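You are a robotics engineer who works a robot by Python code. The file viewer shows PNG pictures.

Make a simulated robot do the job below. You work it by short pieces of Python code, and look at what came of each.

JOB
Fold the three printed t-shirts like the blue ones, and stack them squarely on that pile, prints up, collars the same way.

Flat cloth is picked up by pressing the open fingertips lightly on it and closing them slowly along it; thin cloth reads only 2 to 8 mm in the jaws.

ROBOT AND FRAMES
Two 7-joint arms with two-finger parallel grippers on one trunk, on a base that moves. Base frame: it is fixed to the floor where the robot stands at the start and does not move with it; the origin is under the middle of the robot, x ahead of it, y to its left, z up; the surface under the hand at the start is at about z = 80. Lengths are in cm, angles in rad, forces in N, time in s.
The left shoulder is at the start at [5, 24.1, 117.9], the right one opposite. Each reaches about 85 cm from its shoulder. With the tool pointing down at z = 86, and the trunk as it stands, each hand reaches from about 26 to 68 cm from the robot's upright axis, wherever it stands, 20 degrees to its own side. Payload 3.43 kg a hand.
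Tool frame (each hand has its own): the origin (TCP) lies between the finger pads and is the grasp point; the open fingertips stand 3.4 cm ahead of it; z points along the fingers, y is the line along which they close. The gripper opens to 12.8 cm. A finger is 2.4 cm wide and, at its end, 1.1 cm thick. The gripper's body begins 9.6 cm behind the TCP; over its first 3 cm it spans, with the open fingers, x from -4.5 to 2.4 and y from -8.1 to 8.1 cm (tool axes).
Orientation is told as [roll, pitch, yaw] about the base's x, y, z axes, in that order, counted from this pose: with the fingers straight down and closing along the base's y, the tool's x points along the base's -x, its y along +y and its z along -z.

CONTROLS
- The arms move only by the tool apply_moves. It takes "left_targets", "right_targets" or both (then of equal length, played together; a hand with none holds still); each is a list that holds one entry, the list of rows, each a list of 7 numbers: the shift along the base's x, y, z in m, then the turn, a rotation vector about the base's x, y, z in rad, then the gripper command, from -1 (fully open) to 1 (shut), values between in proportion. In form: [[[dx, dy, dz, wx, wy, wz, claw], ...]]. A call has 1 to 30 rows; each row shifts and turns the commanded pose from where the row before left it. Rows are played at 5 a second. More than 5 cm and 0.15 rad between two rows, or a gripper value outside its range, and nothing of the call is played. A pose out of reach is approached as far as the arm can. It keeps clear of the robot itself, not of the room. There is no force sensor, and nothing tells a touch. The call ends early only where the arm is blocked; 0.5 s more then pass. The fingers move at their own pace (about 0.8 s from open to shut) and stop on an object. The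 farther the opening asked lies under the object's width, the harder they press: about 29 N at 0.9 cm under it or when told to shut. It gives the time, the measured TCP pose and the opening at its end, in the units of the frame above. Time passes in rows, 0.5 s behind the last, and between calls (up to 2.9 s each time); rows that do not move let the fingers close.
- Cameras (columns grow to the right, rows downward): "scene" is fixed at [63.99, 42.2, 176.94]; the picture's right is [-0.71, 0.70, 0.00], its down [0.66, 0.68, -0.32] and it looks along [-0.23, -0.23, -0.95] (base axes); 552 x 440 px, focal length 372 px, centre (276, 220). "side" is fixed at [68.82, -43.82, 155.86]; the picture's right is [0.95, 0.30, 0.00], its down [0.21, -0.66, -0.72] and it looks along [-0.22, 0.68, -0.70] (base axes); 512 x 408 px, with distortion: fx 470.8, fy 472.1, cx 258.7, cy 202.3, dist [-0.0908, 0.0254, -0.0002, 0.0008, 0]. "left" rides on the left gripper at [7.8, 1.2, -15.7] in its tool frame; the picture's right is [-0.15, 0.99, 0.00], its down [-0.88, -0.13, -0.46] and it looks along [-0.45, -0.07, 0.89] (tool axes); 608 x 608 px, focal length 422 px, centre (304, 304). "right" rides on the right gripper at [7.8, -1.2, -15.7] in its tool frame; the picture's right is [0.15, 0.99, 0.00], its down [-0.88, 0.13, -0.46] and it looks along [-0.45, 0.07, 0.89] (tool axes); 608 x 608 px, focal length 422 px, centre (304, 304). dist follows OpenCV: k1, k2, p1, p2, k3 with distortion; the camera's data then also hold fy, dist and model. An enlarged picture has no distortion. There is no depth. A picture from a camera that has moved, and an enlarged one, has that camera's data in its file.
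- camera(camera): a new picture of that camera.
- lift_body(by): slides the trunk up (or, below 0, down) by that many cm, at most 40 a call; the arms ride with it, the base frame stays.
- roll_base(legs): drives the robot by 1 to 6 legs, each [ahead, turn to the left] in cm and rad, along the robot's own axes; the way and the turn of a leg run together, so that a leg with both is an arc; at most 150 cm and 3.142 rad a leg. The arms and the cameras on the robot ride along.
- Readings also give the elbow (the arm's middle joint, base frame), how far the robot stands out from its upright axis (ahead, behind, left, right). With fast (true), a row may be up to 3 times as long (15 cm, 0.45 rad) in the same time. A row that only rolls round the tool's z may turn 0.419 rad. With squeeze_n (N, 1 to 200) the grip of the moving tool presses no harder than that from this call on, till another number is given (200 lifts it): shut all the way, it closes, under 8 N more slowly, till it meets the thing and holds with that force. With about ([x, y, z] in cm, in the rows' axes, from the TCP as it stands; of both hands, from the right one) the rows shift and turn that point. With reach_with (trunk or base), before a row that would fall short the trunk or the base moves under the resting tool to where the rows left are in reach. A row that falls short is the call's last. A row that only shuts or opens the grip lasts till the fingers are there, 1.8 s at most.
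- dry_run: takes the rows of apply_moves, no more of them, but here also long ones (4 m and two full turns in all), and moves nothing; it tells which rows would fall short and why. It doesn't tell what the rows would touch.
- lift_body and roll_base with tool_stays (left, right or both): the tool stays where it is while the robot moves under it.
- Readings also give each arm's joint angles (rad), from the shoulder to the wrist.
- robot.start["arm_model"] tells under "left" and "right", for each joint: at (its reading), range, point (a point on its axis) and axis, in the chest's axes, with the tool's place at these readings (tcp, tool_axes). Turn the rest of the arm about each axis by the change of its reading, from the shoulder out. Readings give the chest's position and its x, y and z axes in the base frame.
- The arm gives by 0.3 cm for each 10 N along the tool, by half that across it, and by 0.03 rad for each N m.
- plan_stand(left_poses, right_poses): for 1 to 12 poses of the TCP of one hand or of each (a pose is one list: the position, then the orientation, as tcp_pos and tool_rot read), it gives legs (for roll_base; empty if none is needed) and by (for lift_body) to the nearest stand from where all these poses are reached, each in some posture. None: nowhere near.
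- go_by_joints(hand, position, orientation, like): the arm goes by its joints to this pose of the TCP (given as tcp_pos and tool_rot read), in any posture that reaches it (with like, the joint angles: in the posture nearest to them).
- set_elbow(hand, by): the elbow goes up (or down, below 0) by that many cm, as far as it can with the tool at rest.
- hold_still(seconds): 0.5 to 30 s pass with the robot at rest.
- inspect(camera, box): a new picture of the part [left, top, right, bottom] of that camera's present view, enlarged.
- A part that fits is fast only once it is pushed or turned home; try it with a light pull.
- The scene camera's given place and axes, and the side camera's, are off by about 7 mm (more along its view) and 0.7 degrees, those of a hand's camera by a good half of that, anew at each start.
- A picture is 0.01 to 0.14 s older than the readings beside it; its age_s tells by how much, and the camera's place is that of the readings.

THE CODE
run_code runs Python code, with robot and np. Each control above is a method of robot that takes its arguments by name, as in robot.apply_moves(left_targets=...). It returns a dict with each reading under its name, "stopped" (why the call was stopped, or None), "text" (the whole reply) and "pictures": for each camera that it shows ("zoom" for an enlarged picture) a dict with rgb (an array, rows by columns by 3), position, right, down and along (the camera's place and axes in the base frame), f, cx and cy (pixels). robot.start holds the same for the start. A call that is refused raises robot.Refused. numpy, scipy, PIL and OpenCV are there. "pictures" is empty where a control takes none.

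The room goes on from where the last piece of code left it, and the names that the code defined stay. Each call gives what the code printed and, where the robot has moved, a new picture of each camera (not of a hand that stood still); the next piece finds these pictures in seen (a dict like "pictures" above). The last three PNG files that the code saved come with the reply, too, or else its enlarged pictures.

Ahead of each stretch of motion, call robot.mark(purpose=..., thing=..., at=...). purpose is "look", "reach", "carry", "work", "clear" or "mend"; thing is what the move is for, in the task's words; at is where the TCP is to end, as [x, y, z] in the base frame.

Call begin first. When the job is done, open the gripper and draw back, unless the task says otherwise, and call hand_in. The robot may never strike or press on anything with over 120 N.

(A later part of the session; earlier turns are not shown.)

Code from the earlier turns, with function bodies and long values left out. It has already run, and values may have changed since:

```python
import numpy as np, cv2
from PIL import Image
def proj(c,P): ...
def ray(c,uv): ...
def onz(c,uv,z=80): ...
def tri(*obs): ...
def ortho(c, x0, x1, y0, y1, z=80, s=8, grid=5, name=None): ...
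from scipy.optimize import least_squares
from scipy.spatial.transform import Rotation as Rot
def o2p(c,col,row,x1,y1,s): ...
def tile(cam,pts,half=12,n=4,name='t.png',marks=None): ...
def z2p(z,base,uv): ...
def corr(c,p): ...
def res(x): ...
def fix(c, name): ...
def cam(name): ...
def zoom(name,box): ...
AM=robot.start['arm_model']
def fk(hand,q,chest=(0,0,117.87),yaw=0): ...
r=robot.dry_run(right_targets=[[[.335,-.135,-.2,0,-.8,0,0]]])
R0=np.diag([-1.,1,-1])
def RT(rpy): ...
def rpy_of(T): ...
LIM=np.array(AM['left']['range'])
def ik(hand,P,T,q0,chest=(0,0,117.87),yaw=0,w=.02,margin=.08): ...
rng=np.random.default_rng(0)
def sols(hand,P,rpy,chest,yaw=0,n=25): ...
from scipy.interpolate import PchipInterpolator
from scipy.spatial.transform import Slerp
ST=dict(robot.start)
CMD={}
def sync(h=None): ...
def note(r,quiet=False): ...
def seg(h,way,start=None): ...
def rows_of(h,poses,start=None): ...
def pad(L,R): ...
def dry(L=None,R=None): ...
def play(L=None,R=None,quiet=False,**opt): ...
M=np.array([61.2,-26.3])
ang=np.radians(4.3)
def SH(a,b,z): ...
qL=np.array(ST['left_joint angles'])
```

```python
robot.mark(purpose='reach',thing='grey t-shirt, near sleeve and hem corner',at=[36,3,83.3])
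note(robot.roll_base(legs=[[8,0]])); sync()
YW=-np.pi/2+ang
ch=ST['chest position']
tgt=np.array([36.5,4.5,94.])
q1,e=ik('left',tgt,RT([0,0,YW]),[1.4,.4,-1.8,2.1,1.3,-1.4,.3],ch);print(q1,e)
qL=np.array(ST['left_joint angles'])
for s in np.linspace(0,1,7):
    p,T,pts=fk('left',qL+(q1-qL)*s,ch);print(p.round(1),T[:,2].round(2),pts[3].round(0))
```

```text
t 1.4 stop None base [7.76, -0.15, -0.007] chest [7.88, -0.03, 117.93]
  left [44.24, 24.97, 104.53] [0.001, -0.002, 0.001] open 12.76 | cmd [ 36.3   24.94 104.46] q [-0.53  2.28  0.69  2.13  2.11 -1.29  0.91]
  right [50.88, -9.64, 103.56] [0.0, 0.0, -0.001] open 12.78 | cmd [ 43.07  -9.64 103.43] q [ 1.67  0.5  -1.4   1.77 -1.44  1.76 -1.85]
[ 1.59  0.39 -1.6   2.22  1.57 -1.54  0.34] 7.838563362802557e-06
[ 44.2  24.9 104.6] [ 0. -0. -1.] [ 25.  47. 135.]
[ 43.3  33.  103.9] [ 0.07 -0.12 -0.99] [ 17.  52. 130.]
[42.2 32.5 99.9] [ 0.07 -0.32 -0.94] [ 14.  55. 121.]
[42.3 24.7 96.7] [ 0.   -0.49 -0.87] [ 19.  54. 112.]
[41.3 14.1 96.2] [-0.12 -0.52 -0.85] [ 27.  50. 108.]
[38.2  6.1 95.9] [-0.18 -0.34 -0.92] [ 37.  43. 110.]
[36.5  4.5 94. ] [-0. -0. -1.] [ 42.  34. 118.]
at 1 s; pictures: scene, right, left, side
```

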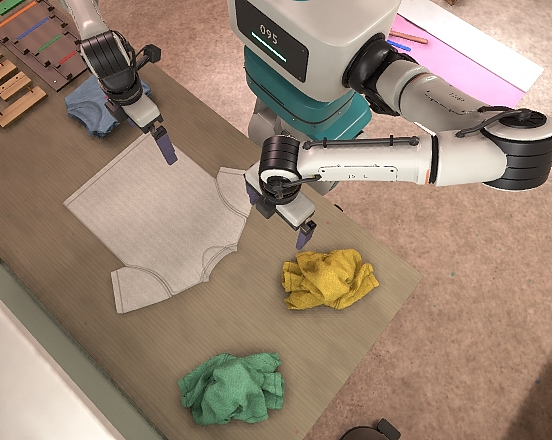

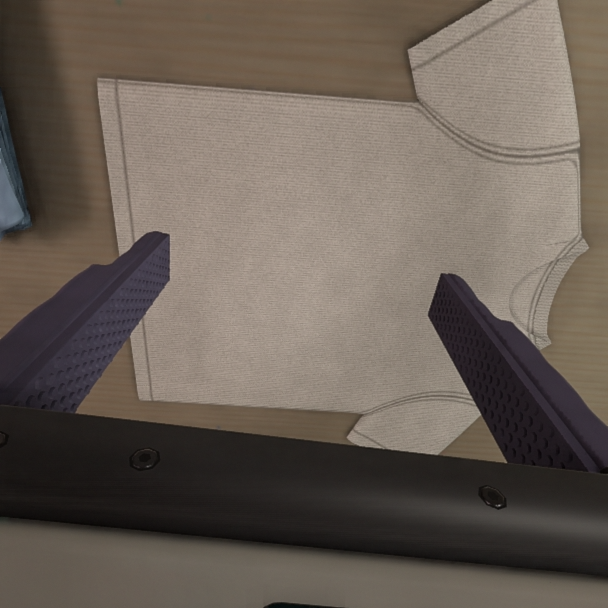

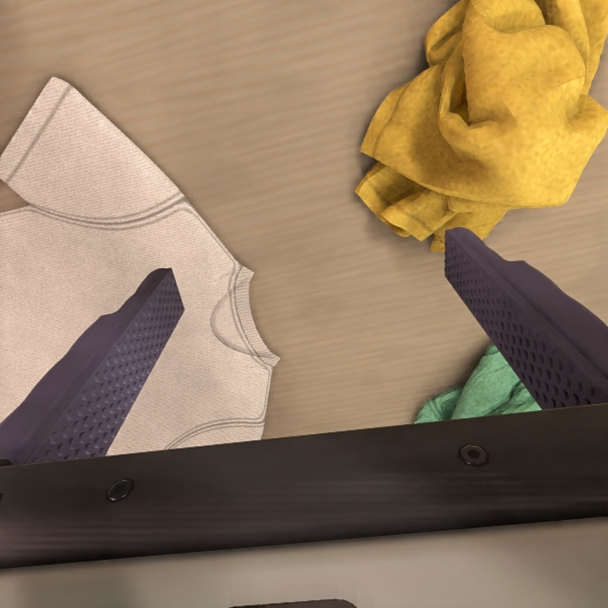

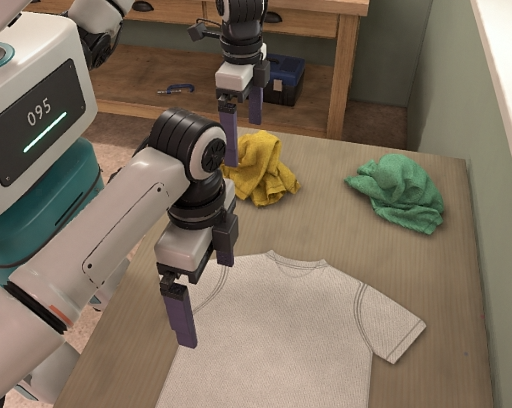

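```python
L1=fix(seen['left'],'left'); R1=fix(seen['right'],'right')
print(onz(R1,(97,78),80.2),onz(R1,(139,401),80.2),onz(L1,(53,76),80.2))
robot.mark(purpose='reach',thing='grey t-shirt, near hem corner',at=list(SH(2.5,-14.3,83.3)))
R=seg('right',[(13,SH(2.5,-14.3,90),[0,0,YW],3.8)])
if dry(R=R): play(R=R)
robot.mark(purpose='reach',thing='grey t-shirt, near sleeve',at=list(SH(31,-22,83.3)))
tgt=SH(31,-22,92)
q1,e=ik('left',tgt,RT([0,0,YW]),[1.4,.4,-1.8,2.1,1.3,-1.4,.3],ST['chest position'])
note(robot.go_by_joints(hand='left',position=[float(v) for v in tgt],orientation=[0,0,float(YW)],like=[float(v) for v in q1])); sync('left')
```

```text
[ 44.8  -27.52  80.2 ] [ 77.9  -24.91  80.2 ] [32.43  5.52 80.2 ]
right n 13 max step 1.6 0.115
every row is in reach
t 4.4 stop None base [7.81, -0.15, -0.007] chest [7.97, 0.1, 118.09]
  left [44.25, 24.98, 104.54] [0.001, -0.002, 0.001] open 12.76 | cmd [ 44.24  24.97 104.53] q [-0.53  2.28  0.69  2.14  2.1  -1.28  0.91]
  right [46.87, -24.76, 89.76] [-0.002, -0.002, -1.498] open 3.83 | cmd [ 46.75 -24.88  90.  ] q [ 1.41  1.04 -1.54  2.09 -1.7   1.52 -0.59]
Traceback (most recent call last):
  File "code14", line 10, in <module>
    note(robot.go_by_joints(hand='left',position=[float(v) for v in tgt],orientation=[0,0,float(YW)],like=[float(v) for v in q1])); sync('left')
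         ~~~~~~~~~~~~~~~~~~^^^^^^^^^^^^^^^^^^^^^^^^^^^^^^^^^^^^^^^^^^^^^^^^^^^^^^^^^^^^^^^^^^^^^^^^^^^^^^^^^^^^^^^^^^^^^^^^^^^^^^
Refused: it found no way there; nothing moved
at 4 s; pictures: scene, right, side
```

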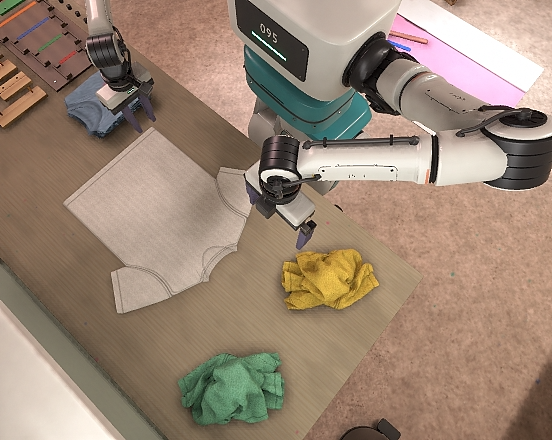

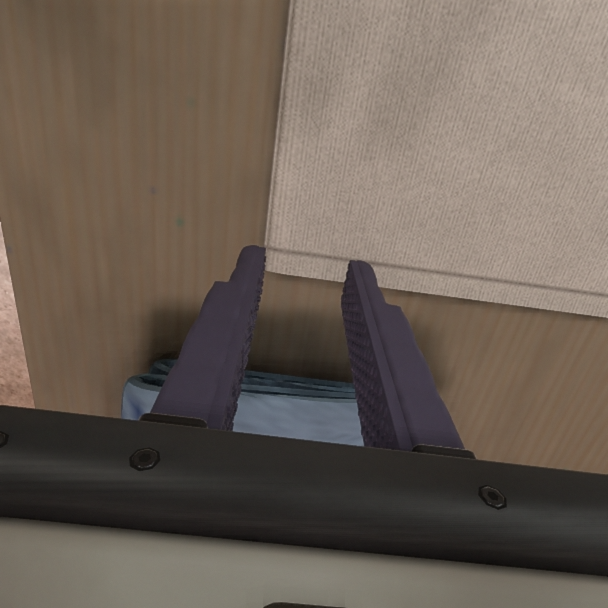

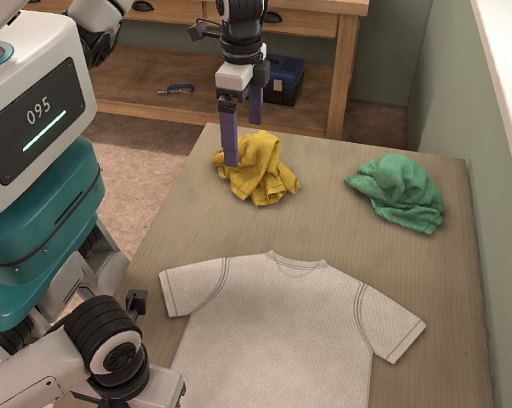

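```python
for tgt,yw in [([39,5,95],YW),([42,7,97],YW),([45,10,99],YW),([45,10,99],-.8),([48,14,102],-.8)]:
    q1,e=ik('left',np.array(tgt,float),RT([0,0,yw]),[1.4,.5,-1.7,2.1,1.4,-1.4,.3],ST['chest position'])
    try:
        note(robot.go_by_joints(hand='left',position=[float(v) for v in tgt],orientation=[0,0,float(yw)],like=[float(v) for v in q1])); sync('left'); print('ok',tgt); break
    except robot.Refused as ex: print(tgt,q1,ex)
```

```text
[39, 5, 95] [ 1.59  0.42 -1.57  2.16  1.59 -1.57  0.25] it found no way there; nothing moved
[42, 7, 97] [ 1.62  0.49 -1.53  2.1   1.64 -1.6   0.12] it found no way there; nothing moved
t 9.2 stop None base [7.81, -0.15, -0.007] chest [7.93, 0.03, 117.81]
  left [45.04, 10.11, 98.96] [-0.002, -0.001, -1.497] open 12.76 | cmd [ 44.24  24.97 104.53] q [ 1.62  0.58 -1.46  2.04  1.67 -1.68 -0.04]
  right [46.87, -24.74, 89.78] [-0.002, 0.0, -1.499] open 3.83 | cmd [ 46.75 -24.88  90.  ] q [ 1.41  1.04 -1.53  2.09 -1.69  1.52 -0.6 ]
ok [45, 10, 99]
at 9 s; pictures: scene, left, side
```

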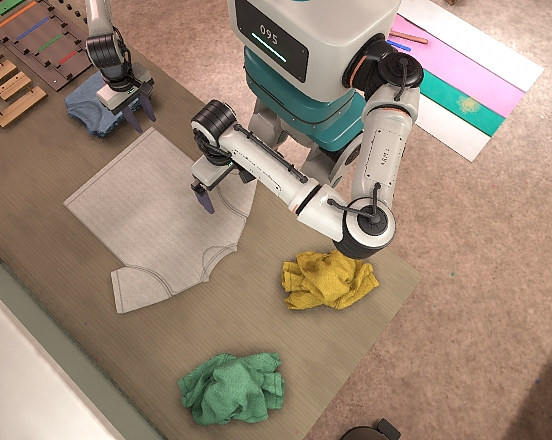

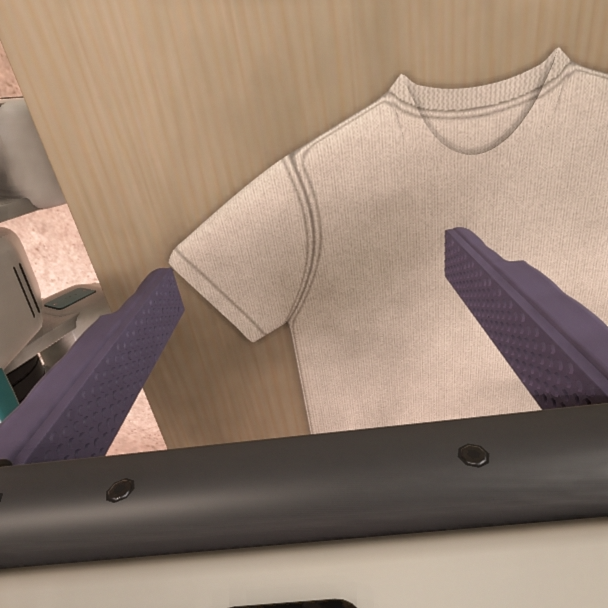

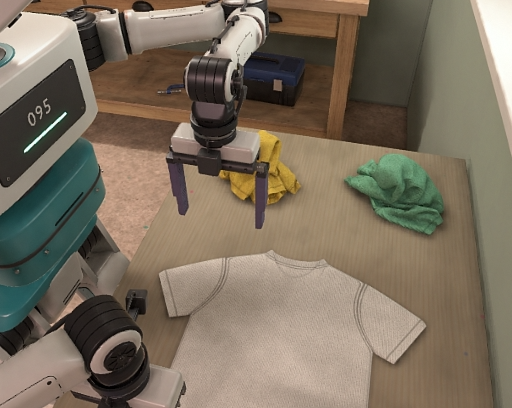

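```python
L2=fix(seen['left'],'left'); print(onz(L2,(168,259),80.2),onz(L2,(253,342),80.2),onz(L2,(402,73),80.2),onz(L2,(559,47),80.2))
sync()
robot.mark(purpose='reach',thing='grey t-shirt, near sleeve and hem corner',at=list(SH(31,-22.3,83.2)))
L=seg('left',[(7,SH(31,-22.3,87),[0,0,YW],3.8),(3,SH(31,-22.3,84),None,None),(2,SH(31,-22.3,83.25),None,None)])
R=seg('right',[(7,SH(2.5,-14.3,86),[0,0,YW],3.8),(3,SH(2.5,-14.3,84),None,None),(2,SH(2.5,-14.3,83.25),None,None)])
if dry(L,R): play(L,R)
```

```text
[32.83  5.67 80.2 ] [39.02 -3.21 80.2 ] [52.41 18.26 80.2 ] [63.12 19.04 80.2 ]
left n 12 max step 3.35 0.0
right n 12 max step 0.72 0.001
every row is in reach
t 11.8 stop None base [7.81, -0.15, -0.007] chest [7.83, 0.02, 117.95]
  left [36.62, 2.75, 83.72] [0.004, 0.001, -1.493] open 3.86 | cmd [36.64  2.94 83.25] q [ 1.35  0.32 -1.76  2.1   1.25 -1.46  0.32]
  right [46.53, -24.86, 83.57] [0.004, -0.003, -1.495] open 3.85 | cmd [ 46.75 -24.88  83.25] q [ 1.29  1.02 -1.61  2.04 -1.83  1.39 -0.6 ]
at 12 s; pictures: scene, right, left, side
```

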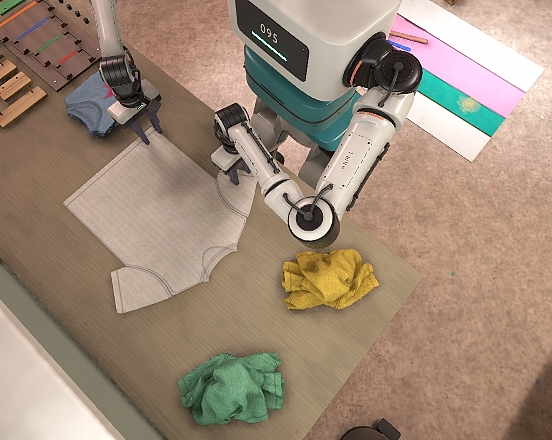

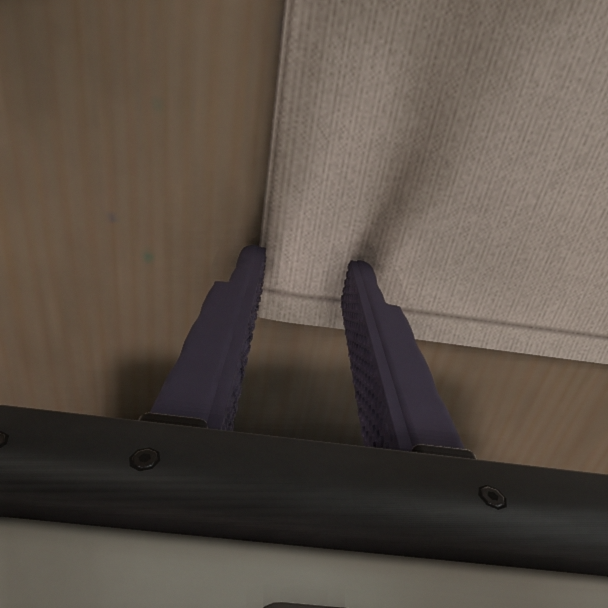

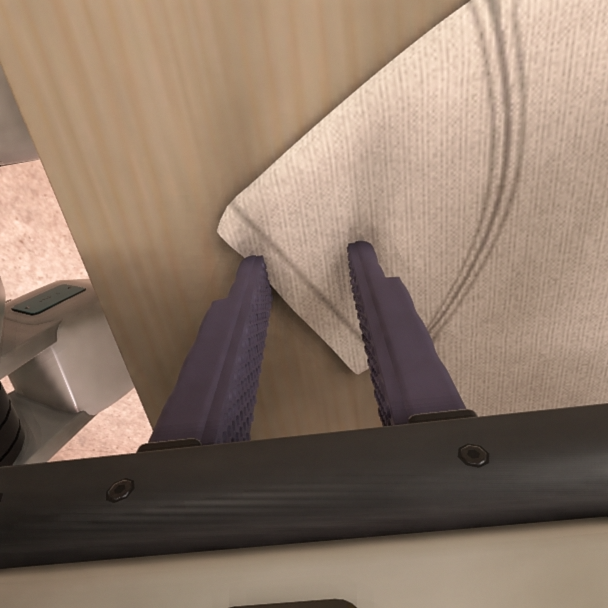

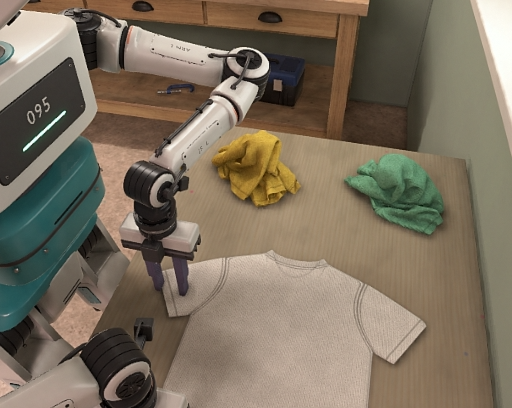

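```python
z=zoom('side',[130,245,215,325]); z=zoom('left',[200,180,420,400]); z=zoom('right',[200,180,420,400])
```

```text
at 12 s; pictures: 049_zoom.png, 050_zoom.png, 051_zoom.png
```

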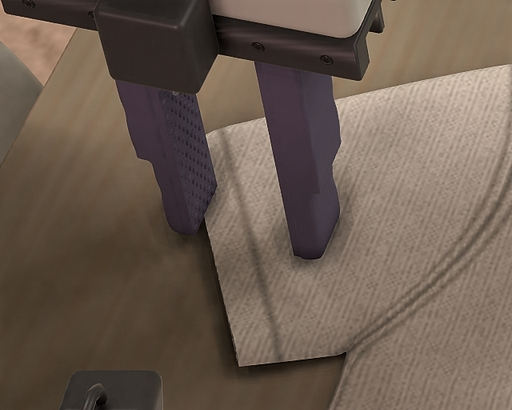

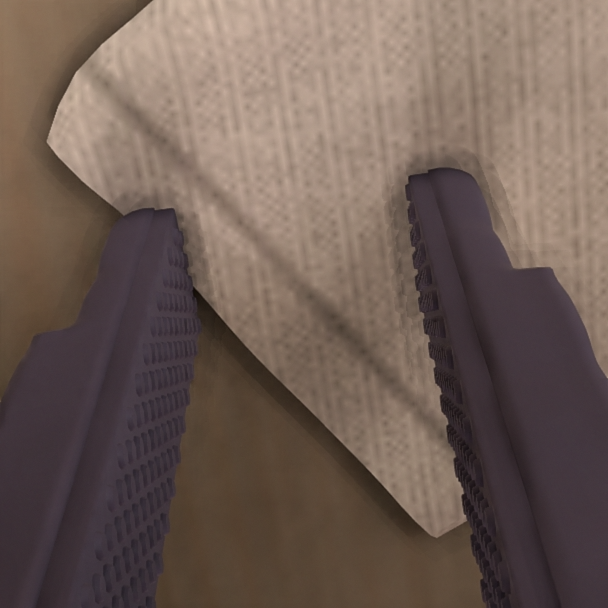

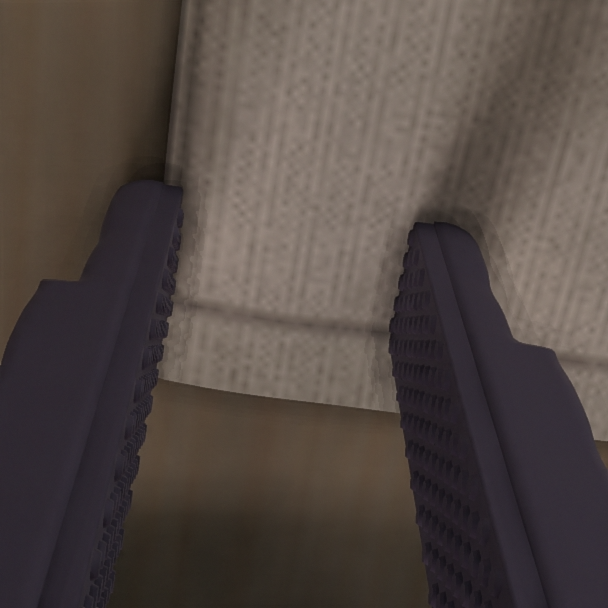

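```python
V=np.array([np.cos(ang),np.sin(ang),0]);U=np.array([-np.sin(ang),np.cos(ang),0]);Z=np.array([0,0,1.])
def lin(h,n,dp=(0,0,0),w=None,start=None):
    s=start or CMD[h]; w=s['w'] if w is None else w
    return [dict(p=s['p']+np.array(dp)*k/n,T=s['T'],w=s['w']+(w-s['w'])*k/n) for k in range(1,n+1)]
def hold(X,n): return X+[X[-1]]*n
L=hold(lin('left',7,V*1.2+Z*.1,0),2); R=hold(lin('right',7,V*1.2,0),2)
play(L,R)
z=zoom('side',[130,245,215,325]); z=zoom('left',[200,180,420,400]); z=zoom('right',[200,180,420,400])
```

```text
t 13.6 stop None base [7.81, -0.15, -0.007] chest [7.81, -0.0, 117.92]
  left [37.71, 2.73, 83.57] [-0.001, -0.004, -1.495] open 0.33 | cmd [37.84  3.03 83.35] q [ 1.35  0.33 -1.75  2.08  1.27 -1.45  0.28]
  right [47.81, -24.9, 83.65] [0.004, 0.001, -1.494] open 0.41 | cmd [ 47.95 -24.79  83.25] q [ 1.3   1.   -1.6   1.99 -1.82  1.39 -0.63]
at 14 s; pictures: scene, right, left, side, 053_zoom.png, 054_zoom.png, 055_zoom.png
```

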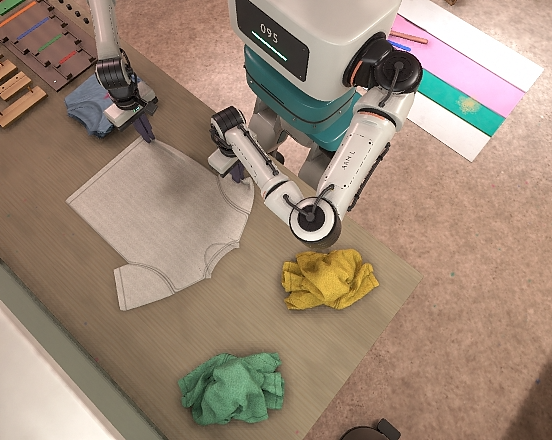

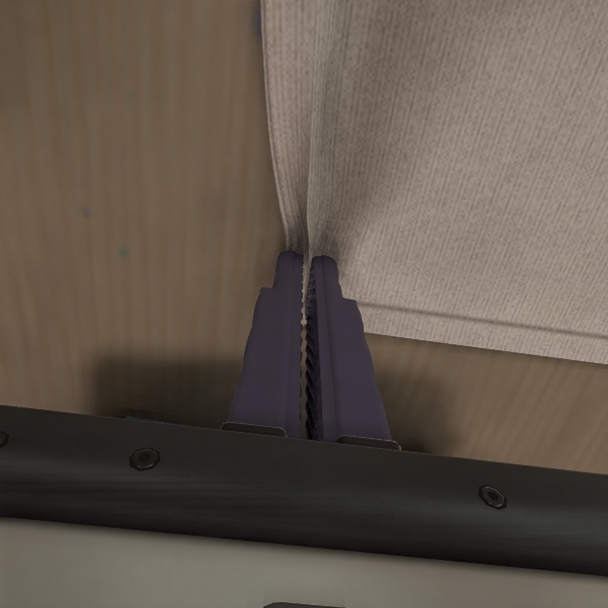

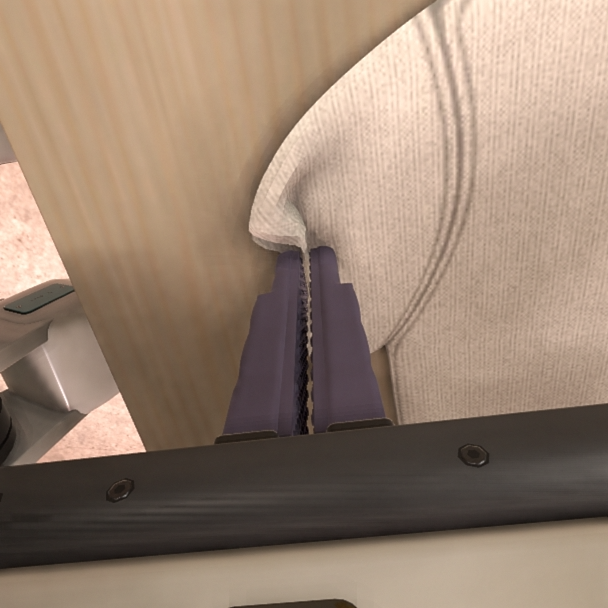

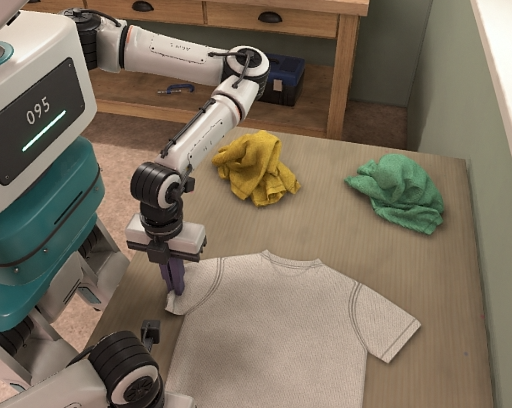

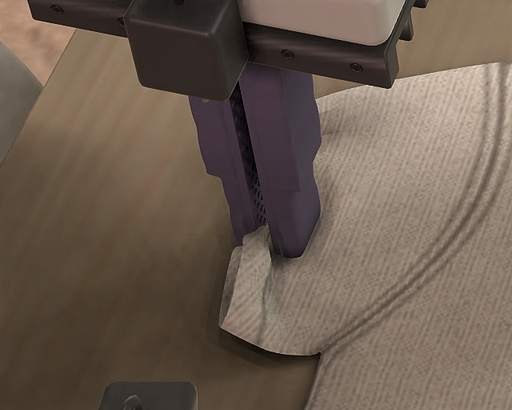

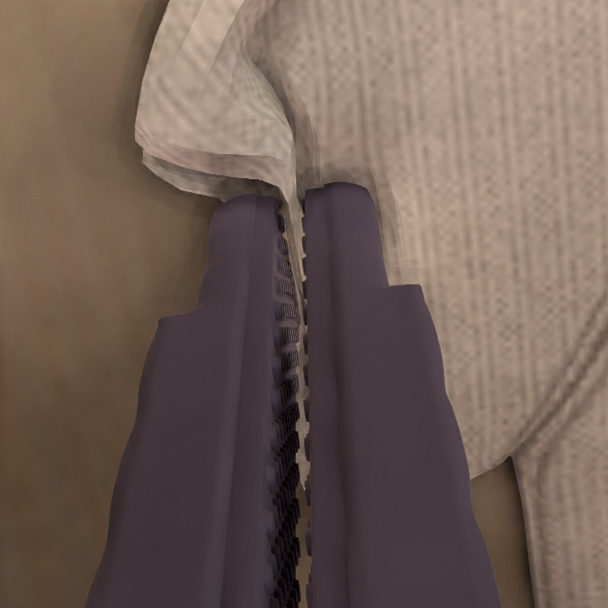

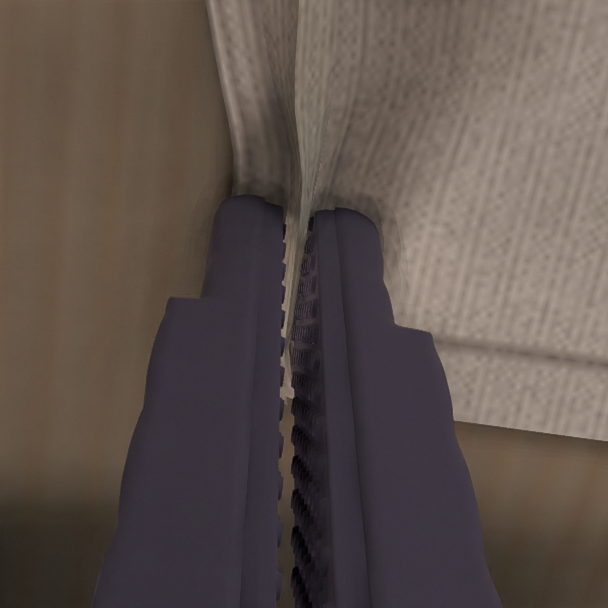

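```python
def top(x0=25,x1=92,y0=-35,y1=28,z=80.2,s=12,name='o1.png',camn='scene',grid=5):
    base=cam(camn)
    uv=proj(base,[[x,y,z] for x in(x0,x1) for y in(y0,y1)])
    H,W=base['rgb'].shape[:2]
    box=[max(0,uv[:,0].min()),max(0,uv[:,1].min()),min(W,uv[:,0].max()),min(H,uv[:,1].max())]
    c=zoom(camn,box)
    return ortho(c,x0,x1,y0,y1,z,s,grid,name)
top();
```

```text
at 14 s; pictures: o1.png
```

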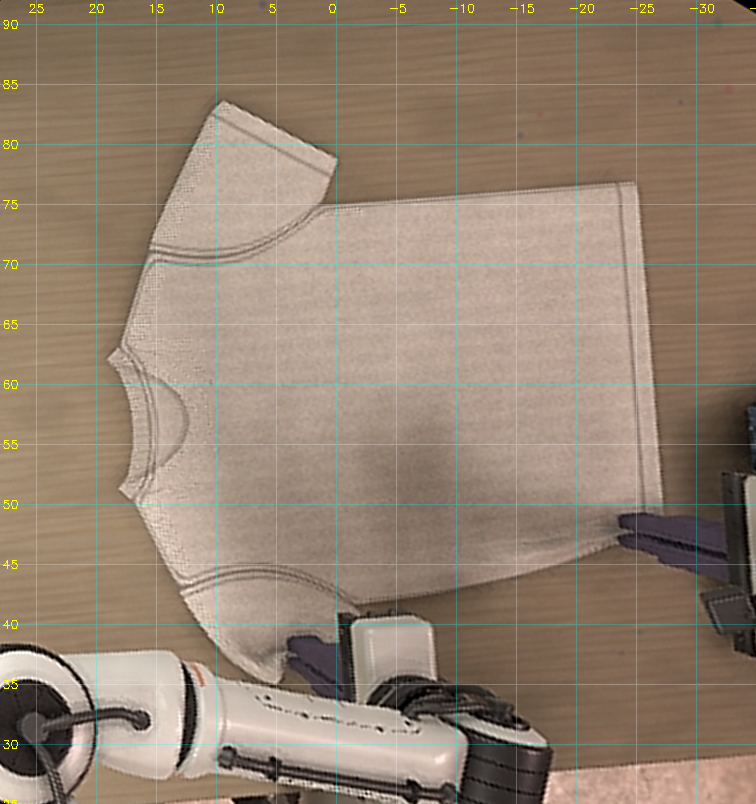

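```python
M=np.array([60.3,-26.3]); ZT=80.0
def ab(p): d=np.array(p)[:2]-M; return np.array([d@U[:2],d@V[:2]])
def tip(s): return s['p']+3.4*s['T'][:,2]
def pose_tip(ptip,T,w): return dict(p=np.array(ptip)-3.4*T[:,2],T=T,w=w)
def arc(h,end_tip,height,n,rot=None,start=None,ease=True):
    s=start or CMD[h]; a=tip(s); b=np.array(end_tip,float); out=[]
    rv=np.zeros(3) if rot is None else np.array(rot)
    for k in range(1,n+1):
        t=k/n; th=np.pi*t
        f=(1-np.cos(th))/2*.6+.4*t
        p=a+(b-a)*f+Z*height*np.sin(th)
        out.append(pose_tip(p,Rot.from_rotvec(rv*t).as_matrix()@s['T'],s['w']))
    return out
aL,bL=ab(tip(CMD['left']));aR,bR=ab(tip(CMD['right']));print(aL,bL,aR,bR)
bf=-8.7
eL=SH(aL,2*bf-bL-.4,81.4); eR=SH(aR,2*bf-bR-.2,81.4)
robot.mark(purpose='work',thing='grey t-shirt, fold near side',at=list(eL+Z*3.4))
L=arc('left',eL,9.0,16,U*.18); R=arc('right',eR,3.2,16,U*.5)
print(L[-1]['T'][:,2],R[-1]['T'][:,2])
if dry(L,R): play(L,R)
top(); z=zoom('side',[130,200,380,408])
```

```text
30.932519145856304 -20.202533379827386 2.432519145856303 -12.20253337982739
[-0.18 -0.01 -0.98] [-0.48 -0.04 -0.88]
left n 16 max step 2.05 0.011
right n 16 max step 0.78 0.031
every row is in reach
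t 17.4 stop None base [7.8, -0.15, -0.007] chest [7.93, -0.03, 117.94]
  left [61.06, 4.65, 84.75] [-0.177, -0.002, -1.496] open 0.33 | cmd [60.98  4.77 84.75] q [ 1.39  0.11 -1.58  0.92  1.58 -1.54 -0.68]
  right [56.22, -24.14, 84.44] [-0.494, 0.001, -1.494] open 0.36 | cmd [ 56.36 -24.16  84.38] q [ 1.37  0.46 -1.62  0.96 -1.43  1.8  -1.13]
at 17 s; pictures: scene, right, left, side, o1.png
```

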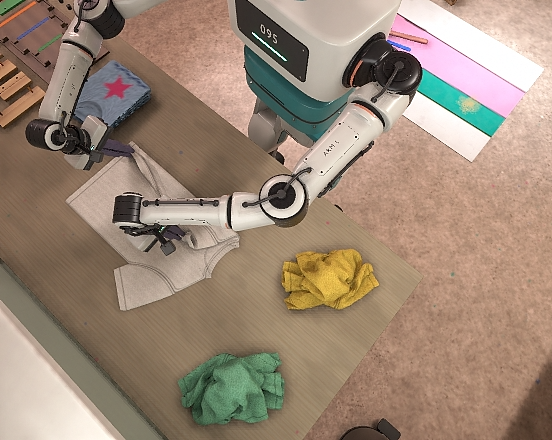

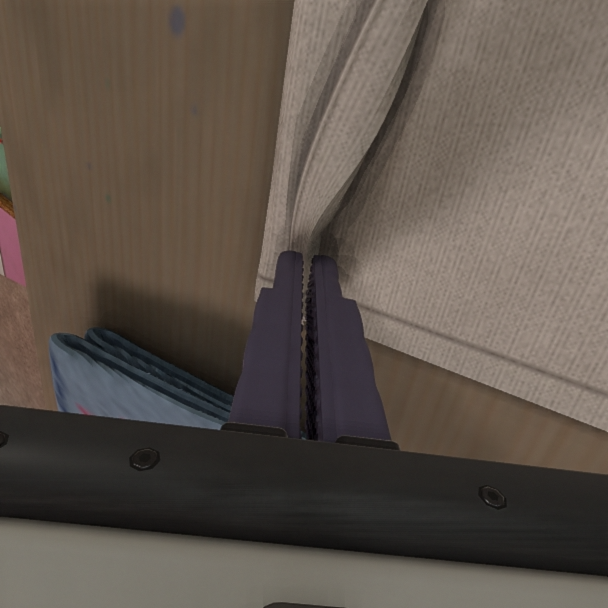

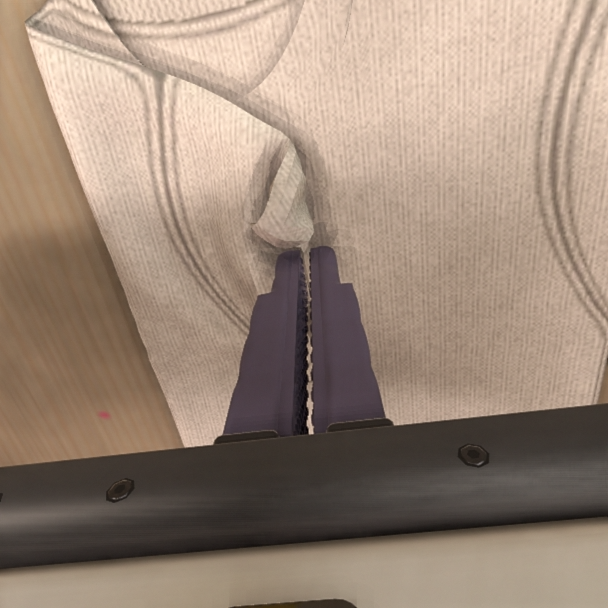

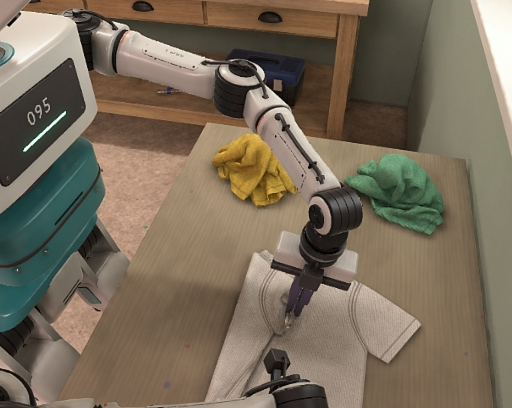

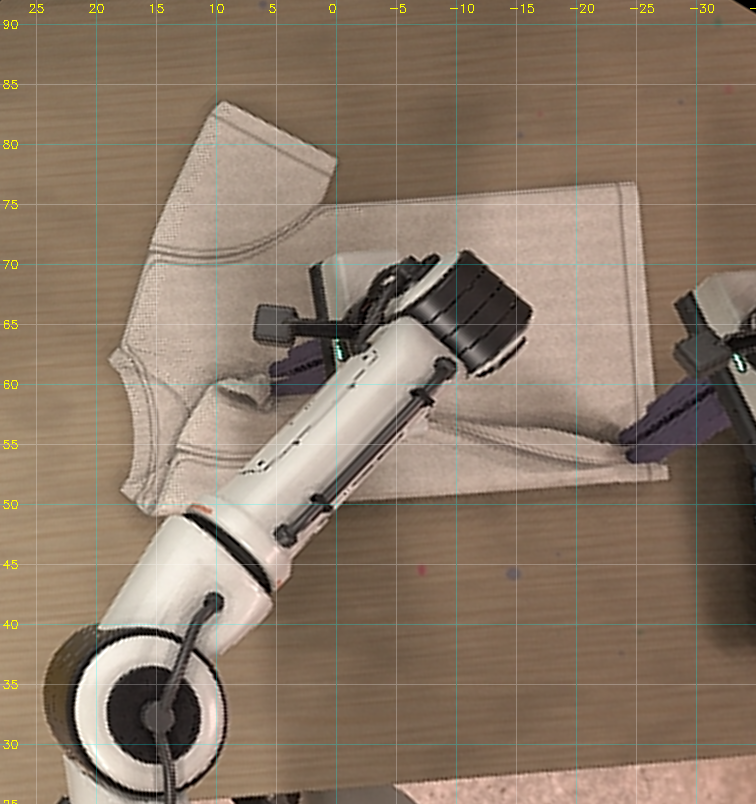

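```python
robot.mark(purpose='clear',thing='grey t-shirt, near side',at=list(CMD['left']['p']+V*3+Z*7))
def release(h,d,up=7,fw=4,w=3.0,rot=None):
    s=CMD[h]; d=np.array(d)
    T2=s['T'] if rot is None else rot
    return seg(h,[(3,s['p']+d*w/2*.8,None,w),(1,s['p']+d*w/2*.9,None,w),(3,s['p']+d*(w/2+fw*.7)+Z*1.2,None,None),(4,s['p']+d*(w/2+fw)+Z*up,T2,None)])
L=release('left',V,fw=2.5,rot=RT([0,0,YW])); R=release('right',V,fw=3.5,rot=RT([0,.1,YW]))
if dry(L,R): play(L,R)
top(); z=zoom('side',[130,200,380,408])
```

```text
left n 11 max step 1.95 0.045
right n 11 max step 1.95 0.127
every row is in reach
t 20.1 stop None base [7.81, -0.15, -0.007] chest [7.82, 0.01, 117.95]
  left [64.91, 5.01, 91.85] [0.001, 0.003, -1.496] open 3.07 | cmd [64.97  5.07 91.75] q [ 1.52  0.14 -1.58  1.    1.54 -1.53 -0.63]
  right [61.26, -23.86, 91.53] [0.006, 0.102, -1.494] open 2.98 | cmd [ 61.35 -23.78  91.38] q [ 1.48  0.75 -1.52  1.44 -1.55  1.48 -0.96]
at 20 s; pictures: scene, right, left, side, o1.png
```

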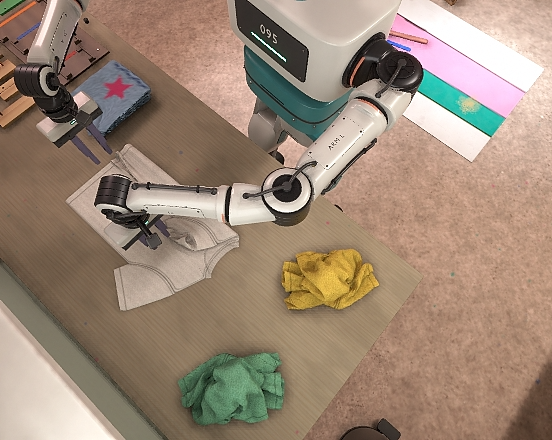

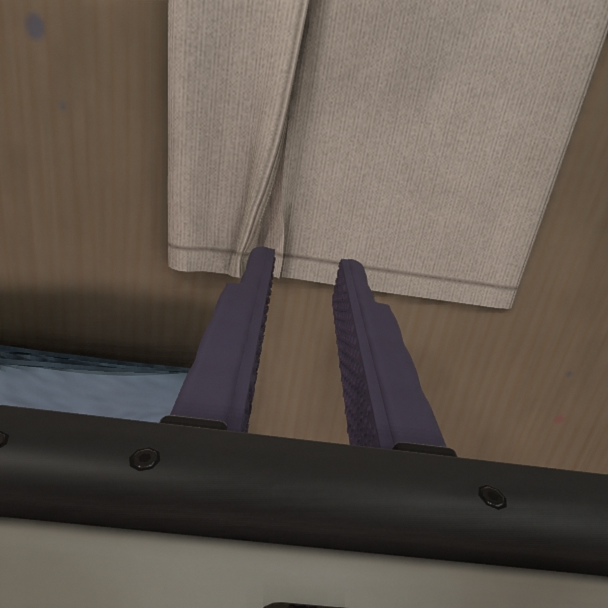

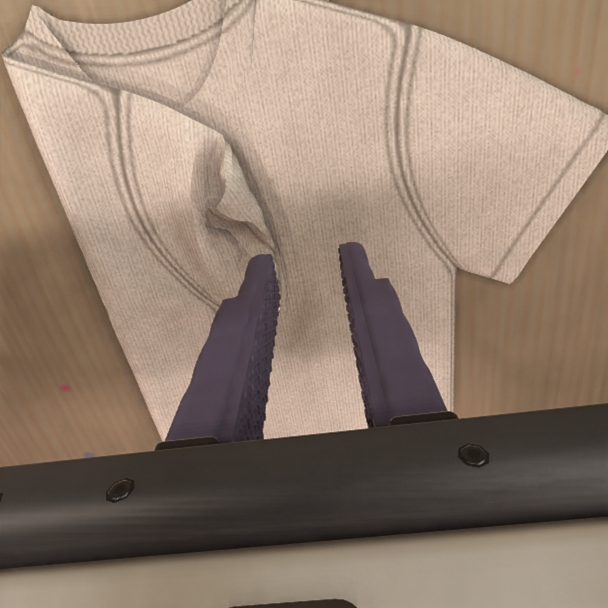

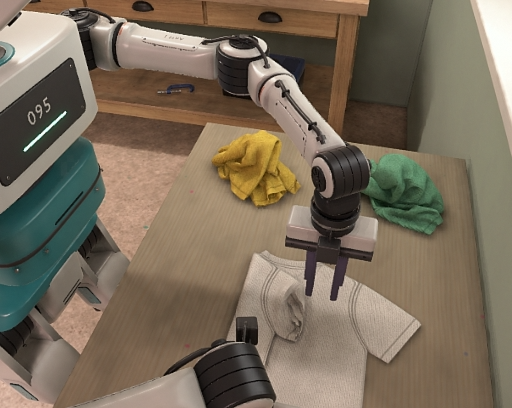

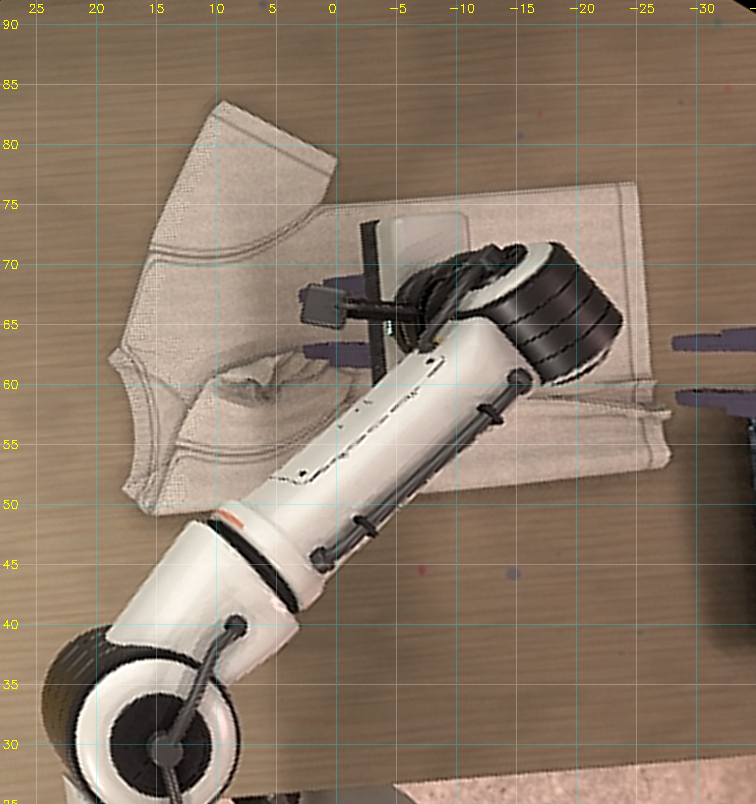

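```python
z=zoom('side',[240,255,330,355]); z=zoom('left',[140,100,340,340]); z=zoom('right',[150,130,330,310])
```

```text
at 20 s; pictures: 071_zoom.png, 072_zoom.png, 073_zoom.png
```

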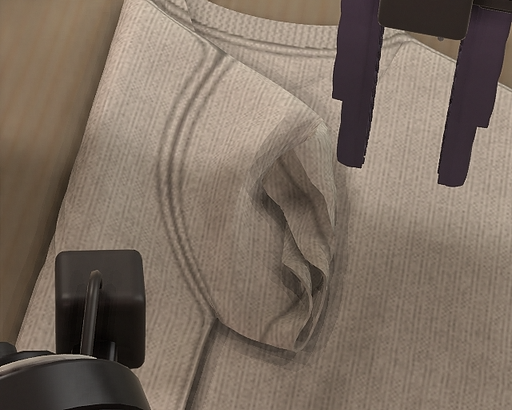

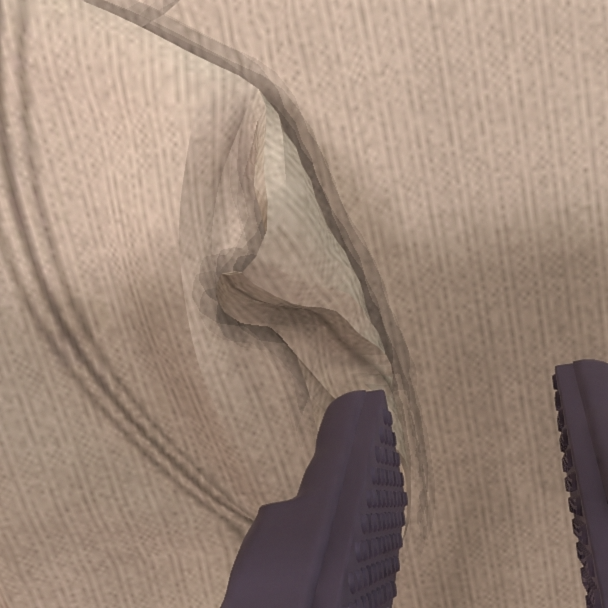

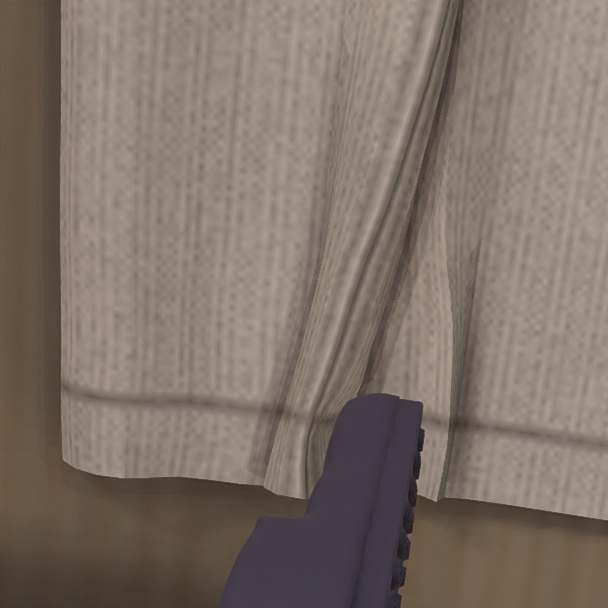

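```python
z=zoom('scene',[95,130,170,195]); z=zoom('scene',[155,205,230,265]); zp2=zoom('scene',[70,55,160,140])
```

```text
at 20 s; pictures: 074_zoom.png, 075_zoom.png, 076_zoom.png
```

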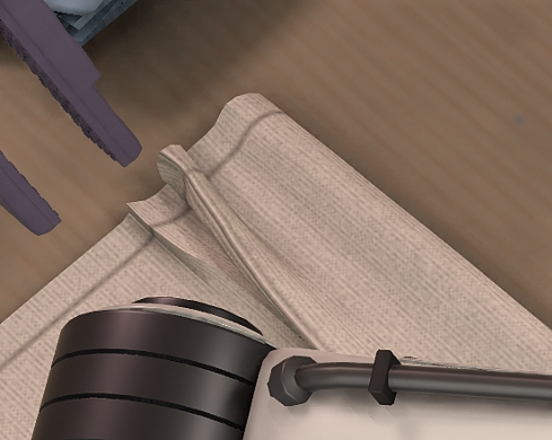

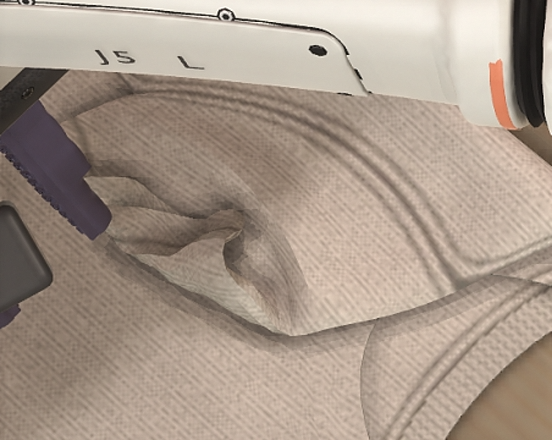

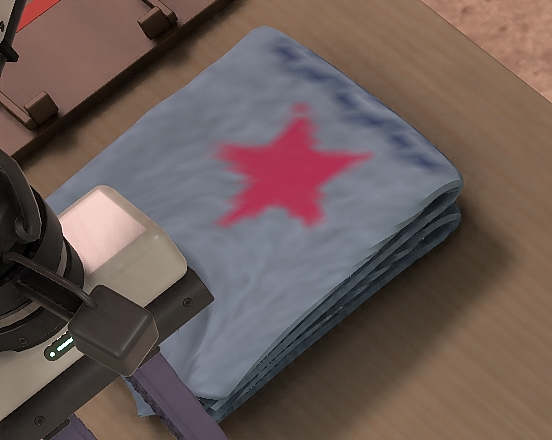

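```python
a=zoom('side',[240,255,330,355]); b=zoom('left',[140,100,340,340]); c=zoom('scene',[155,205,230,265])
print('cuff tip',tri((a,(262,186)),(b,(228,273)),(c,(240,230))))
print('cuff crest',tri((a,(325,127)),(b,(262,90)),(c,(288,334))))
print('cuff low',tri((a,(297,350)),(c,(88,178))))
d=zoom('right',[150,130,330,310]); e=zoom('scene',[95,130,170,195])
print('hem edge',tri((d,(264,485)),(e,(178,145))),'ridge',tri((d,(440,501)),(e,(127,204))),'fold',tri((d,(75,470)),(e,(240,95))))
zp2=zoom('scene',[70,55,160,140]); ortho(zp2,30,68,-62,-28,z=83.1,s=20,name='o1.png');
```

```text
cuff tip (array([58.88,  6.51, 80.88]), [0.24, 0.14, 0.29])
cuff crest (array([60.46, 10.66, 80.84]), [0.16, 0.15, 0.07])
cuff low (array([61.96,  0.11, 78.66]), [0.13, 0.13])
hem edge (array([ 57.2 , -26.21,  82.1 ]), [0.01, 0.01]) ridge (array([ 60.42, -26.09,  81.17]), [0.06, 0.06]) fold (array([ 53.72, -26.85,  81.51]), [0.12, 0.12])
at 20 s; pictures: o1.png
```

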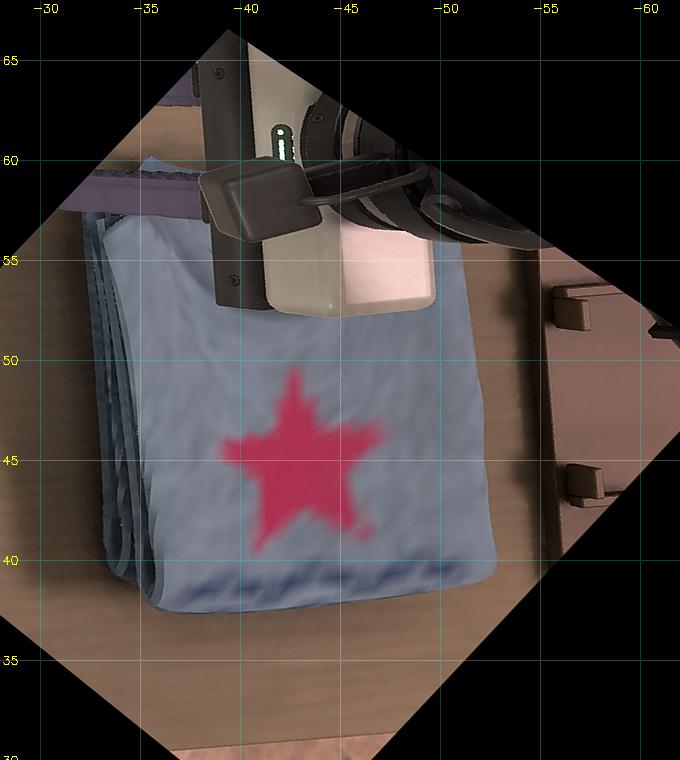

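```python
Y180=-np.pi+ang
def TY(tilt,yaw,axis=None):
    # fingers leaning towards +V by tilt
    ax=U if axis is None else np.array(axis)
    return Rot.from_rotvec(-ax*tilt).as_matrix()@RT([0,0,yaw])
robot.mark(purpose='mend',thing='grey t-shirt, smooth the cuff and hem edge',at=[67,7,84.3])
L=seg('left',[(11,[56.3,6.0,86.3],TY(0,Y180),1.6),(3,[56.3,6.0,84.15],None,None),(1,None,None,None),(9,[66.5,6.8,84.15],None,None),(3,[68.5,6.9,87.5],TY(.15,Y180),None)])
R=seg('right',[(11,[55.0,-23.9,87],TY(0,Y180),2.2),(3,[55.2,-23.9,85.0],None,None),(1,None,None,None),(5,[58.3,-23.7,84.15],None,None),(4,[61.5,-23.5,84.15],None,None),(3,[64,-23.3,87.5],TY(.15,Y180),None)])
if dry(L,R): play(L,R)
top(); z=zoom('side',[240,255,350,365]);z=zoom('scene',[95,130,170,195])
```

```text
left n 27 max step 1.6 0.143
right n 27 max step 1.79 0.143
every row is in reach
t 26.2 stop None base [7.81, -0.15, -0.007] chest [7.98, 0.12, 117.6]
  left [68.46, 6.73, 87.56] [0.002, 0.15, -3.064] open 1.65 | cmd [68.5  6.9 87.5] q [ 1.5   0.17 -1.68  1.    1.45 -1.34 -2.2 ]
  right [63.74, -23.31, 87.65] [-0.001, 0.148, -3.062] open 2.17 | cmd [ 64.  -23.3  87.5] q [ 1.42  0.71 -1.56  1.47 -1.76  1.36  0.69]
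at 26 s; pictures: scene, right, left, side, o1.png
```

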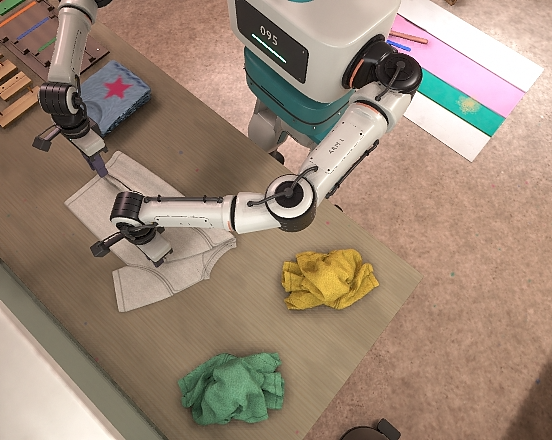

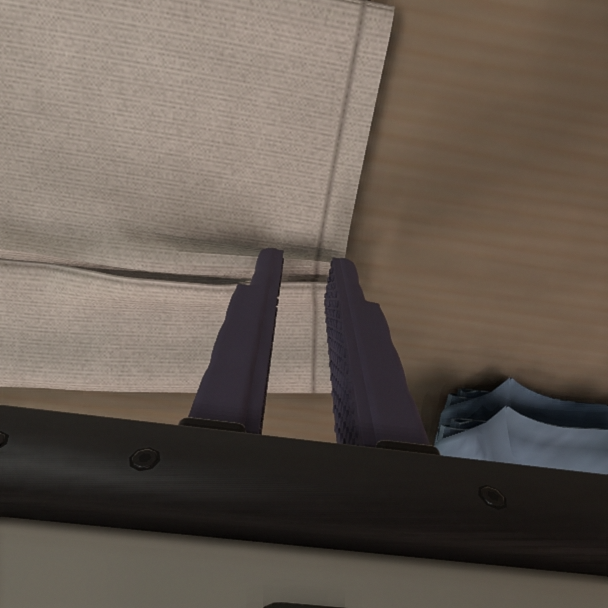

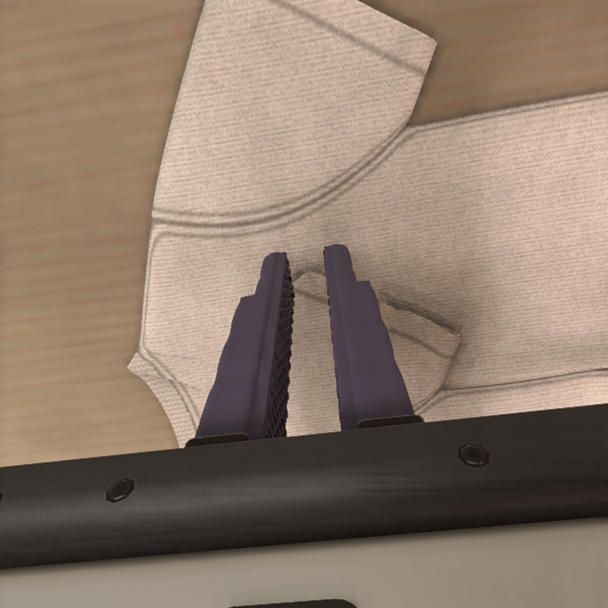

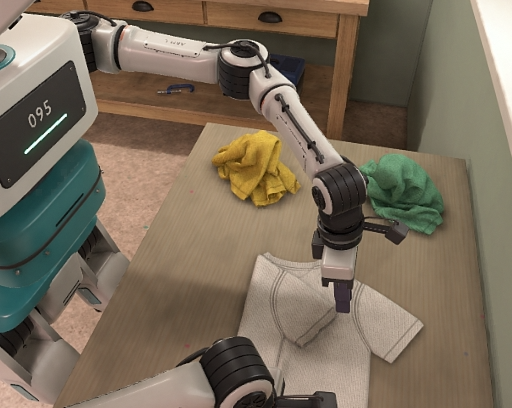

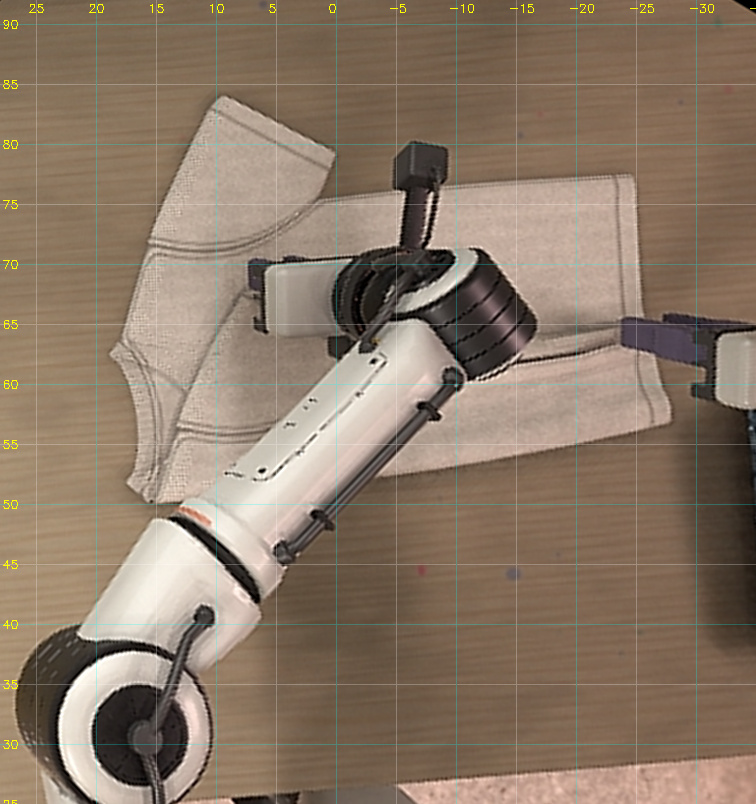

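```python
d=zoom('right',[100,170,440,430]); e=zoom('scene',[70,130,170,215]); Rr=cam('right'); ortho(Rr,48,82,-38,0,z=80.5,s=20,name='o1.png');Image.fromarray(d['rgb']).save('o2.png');Image.fromarray(e['rgb']).save('o3.png')
```

```text
at 26 s; pictures: o1.png, o2.png, o3.png
```

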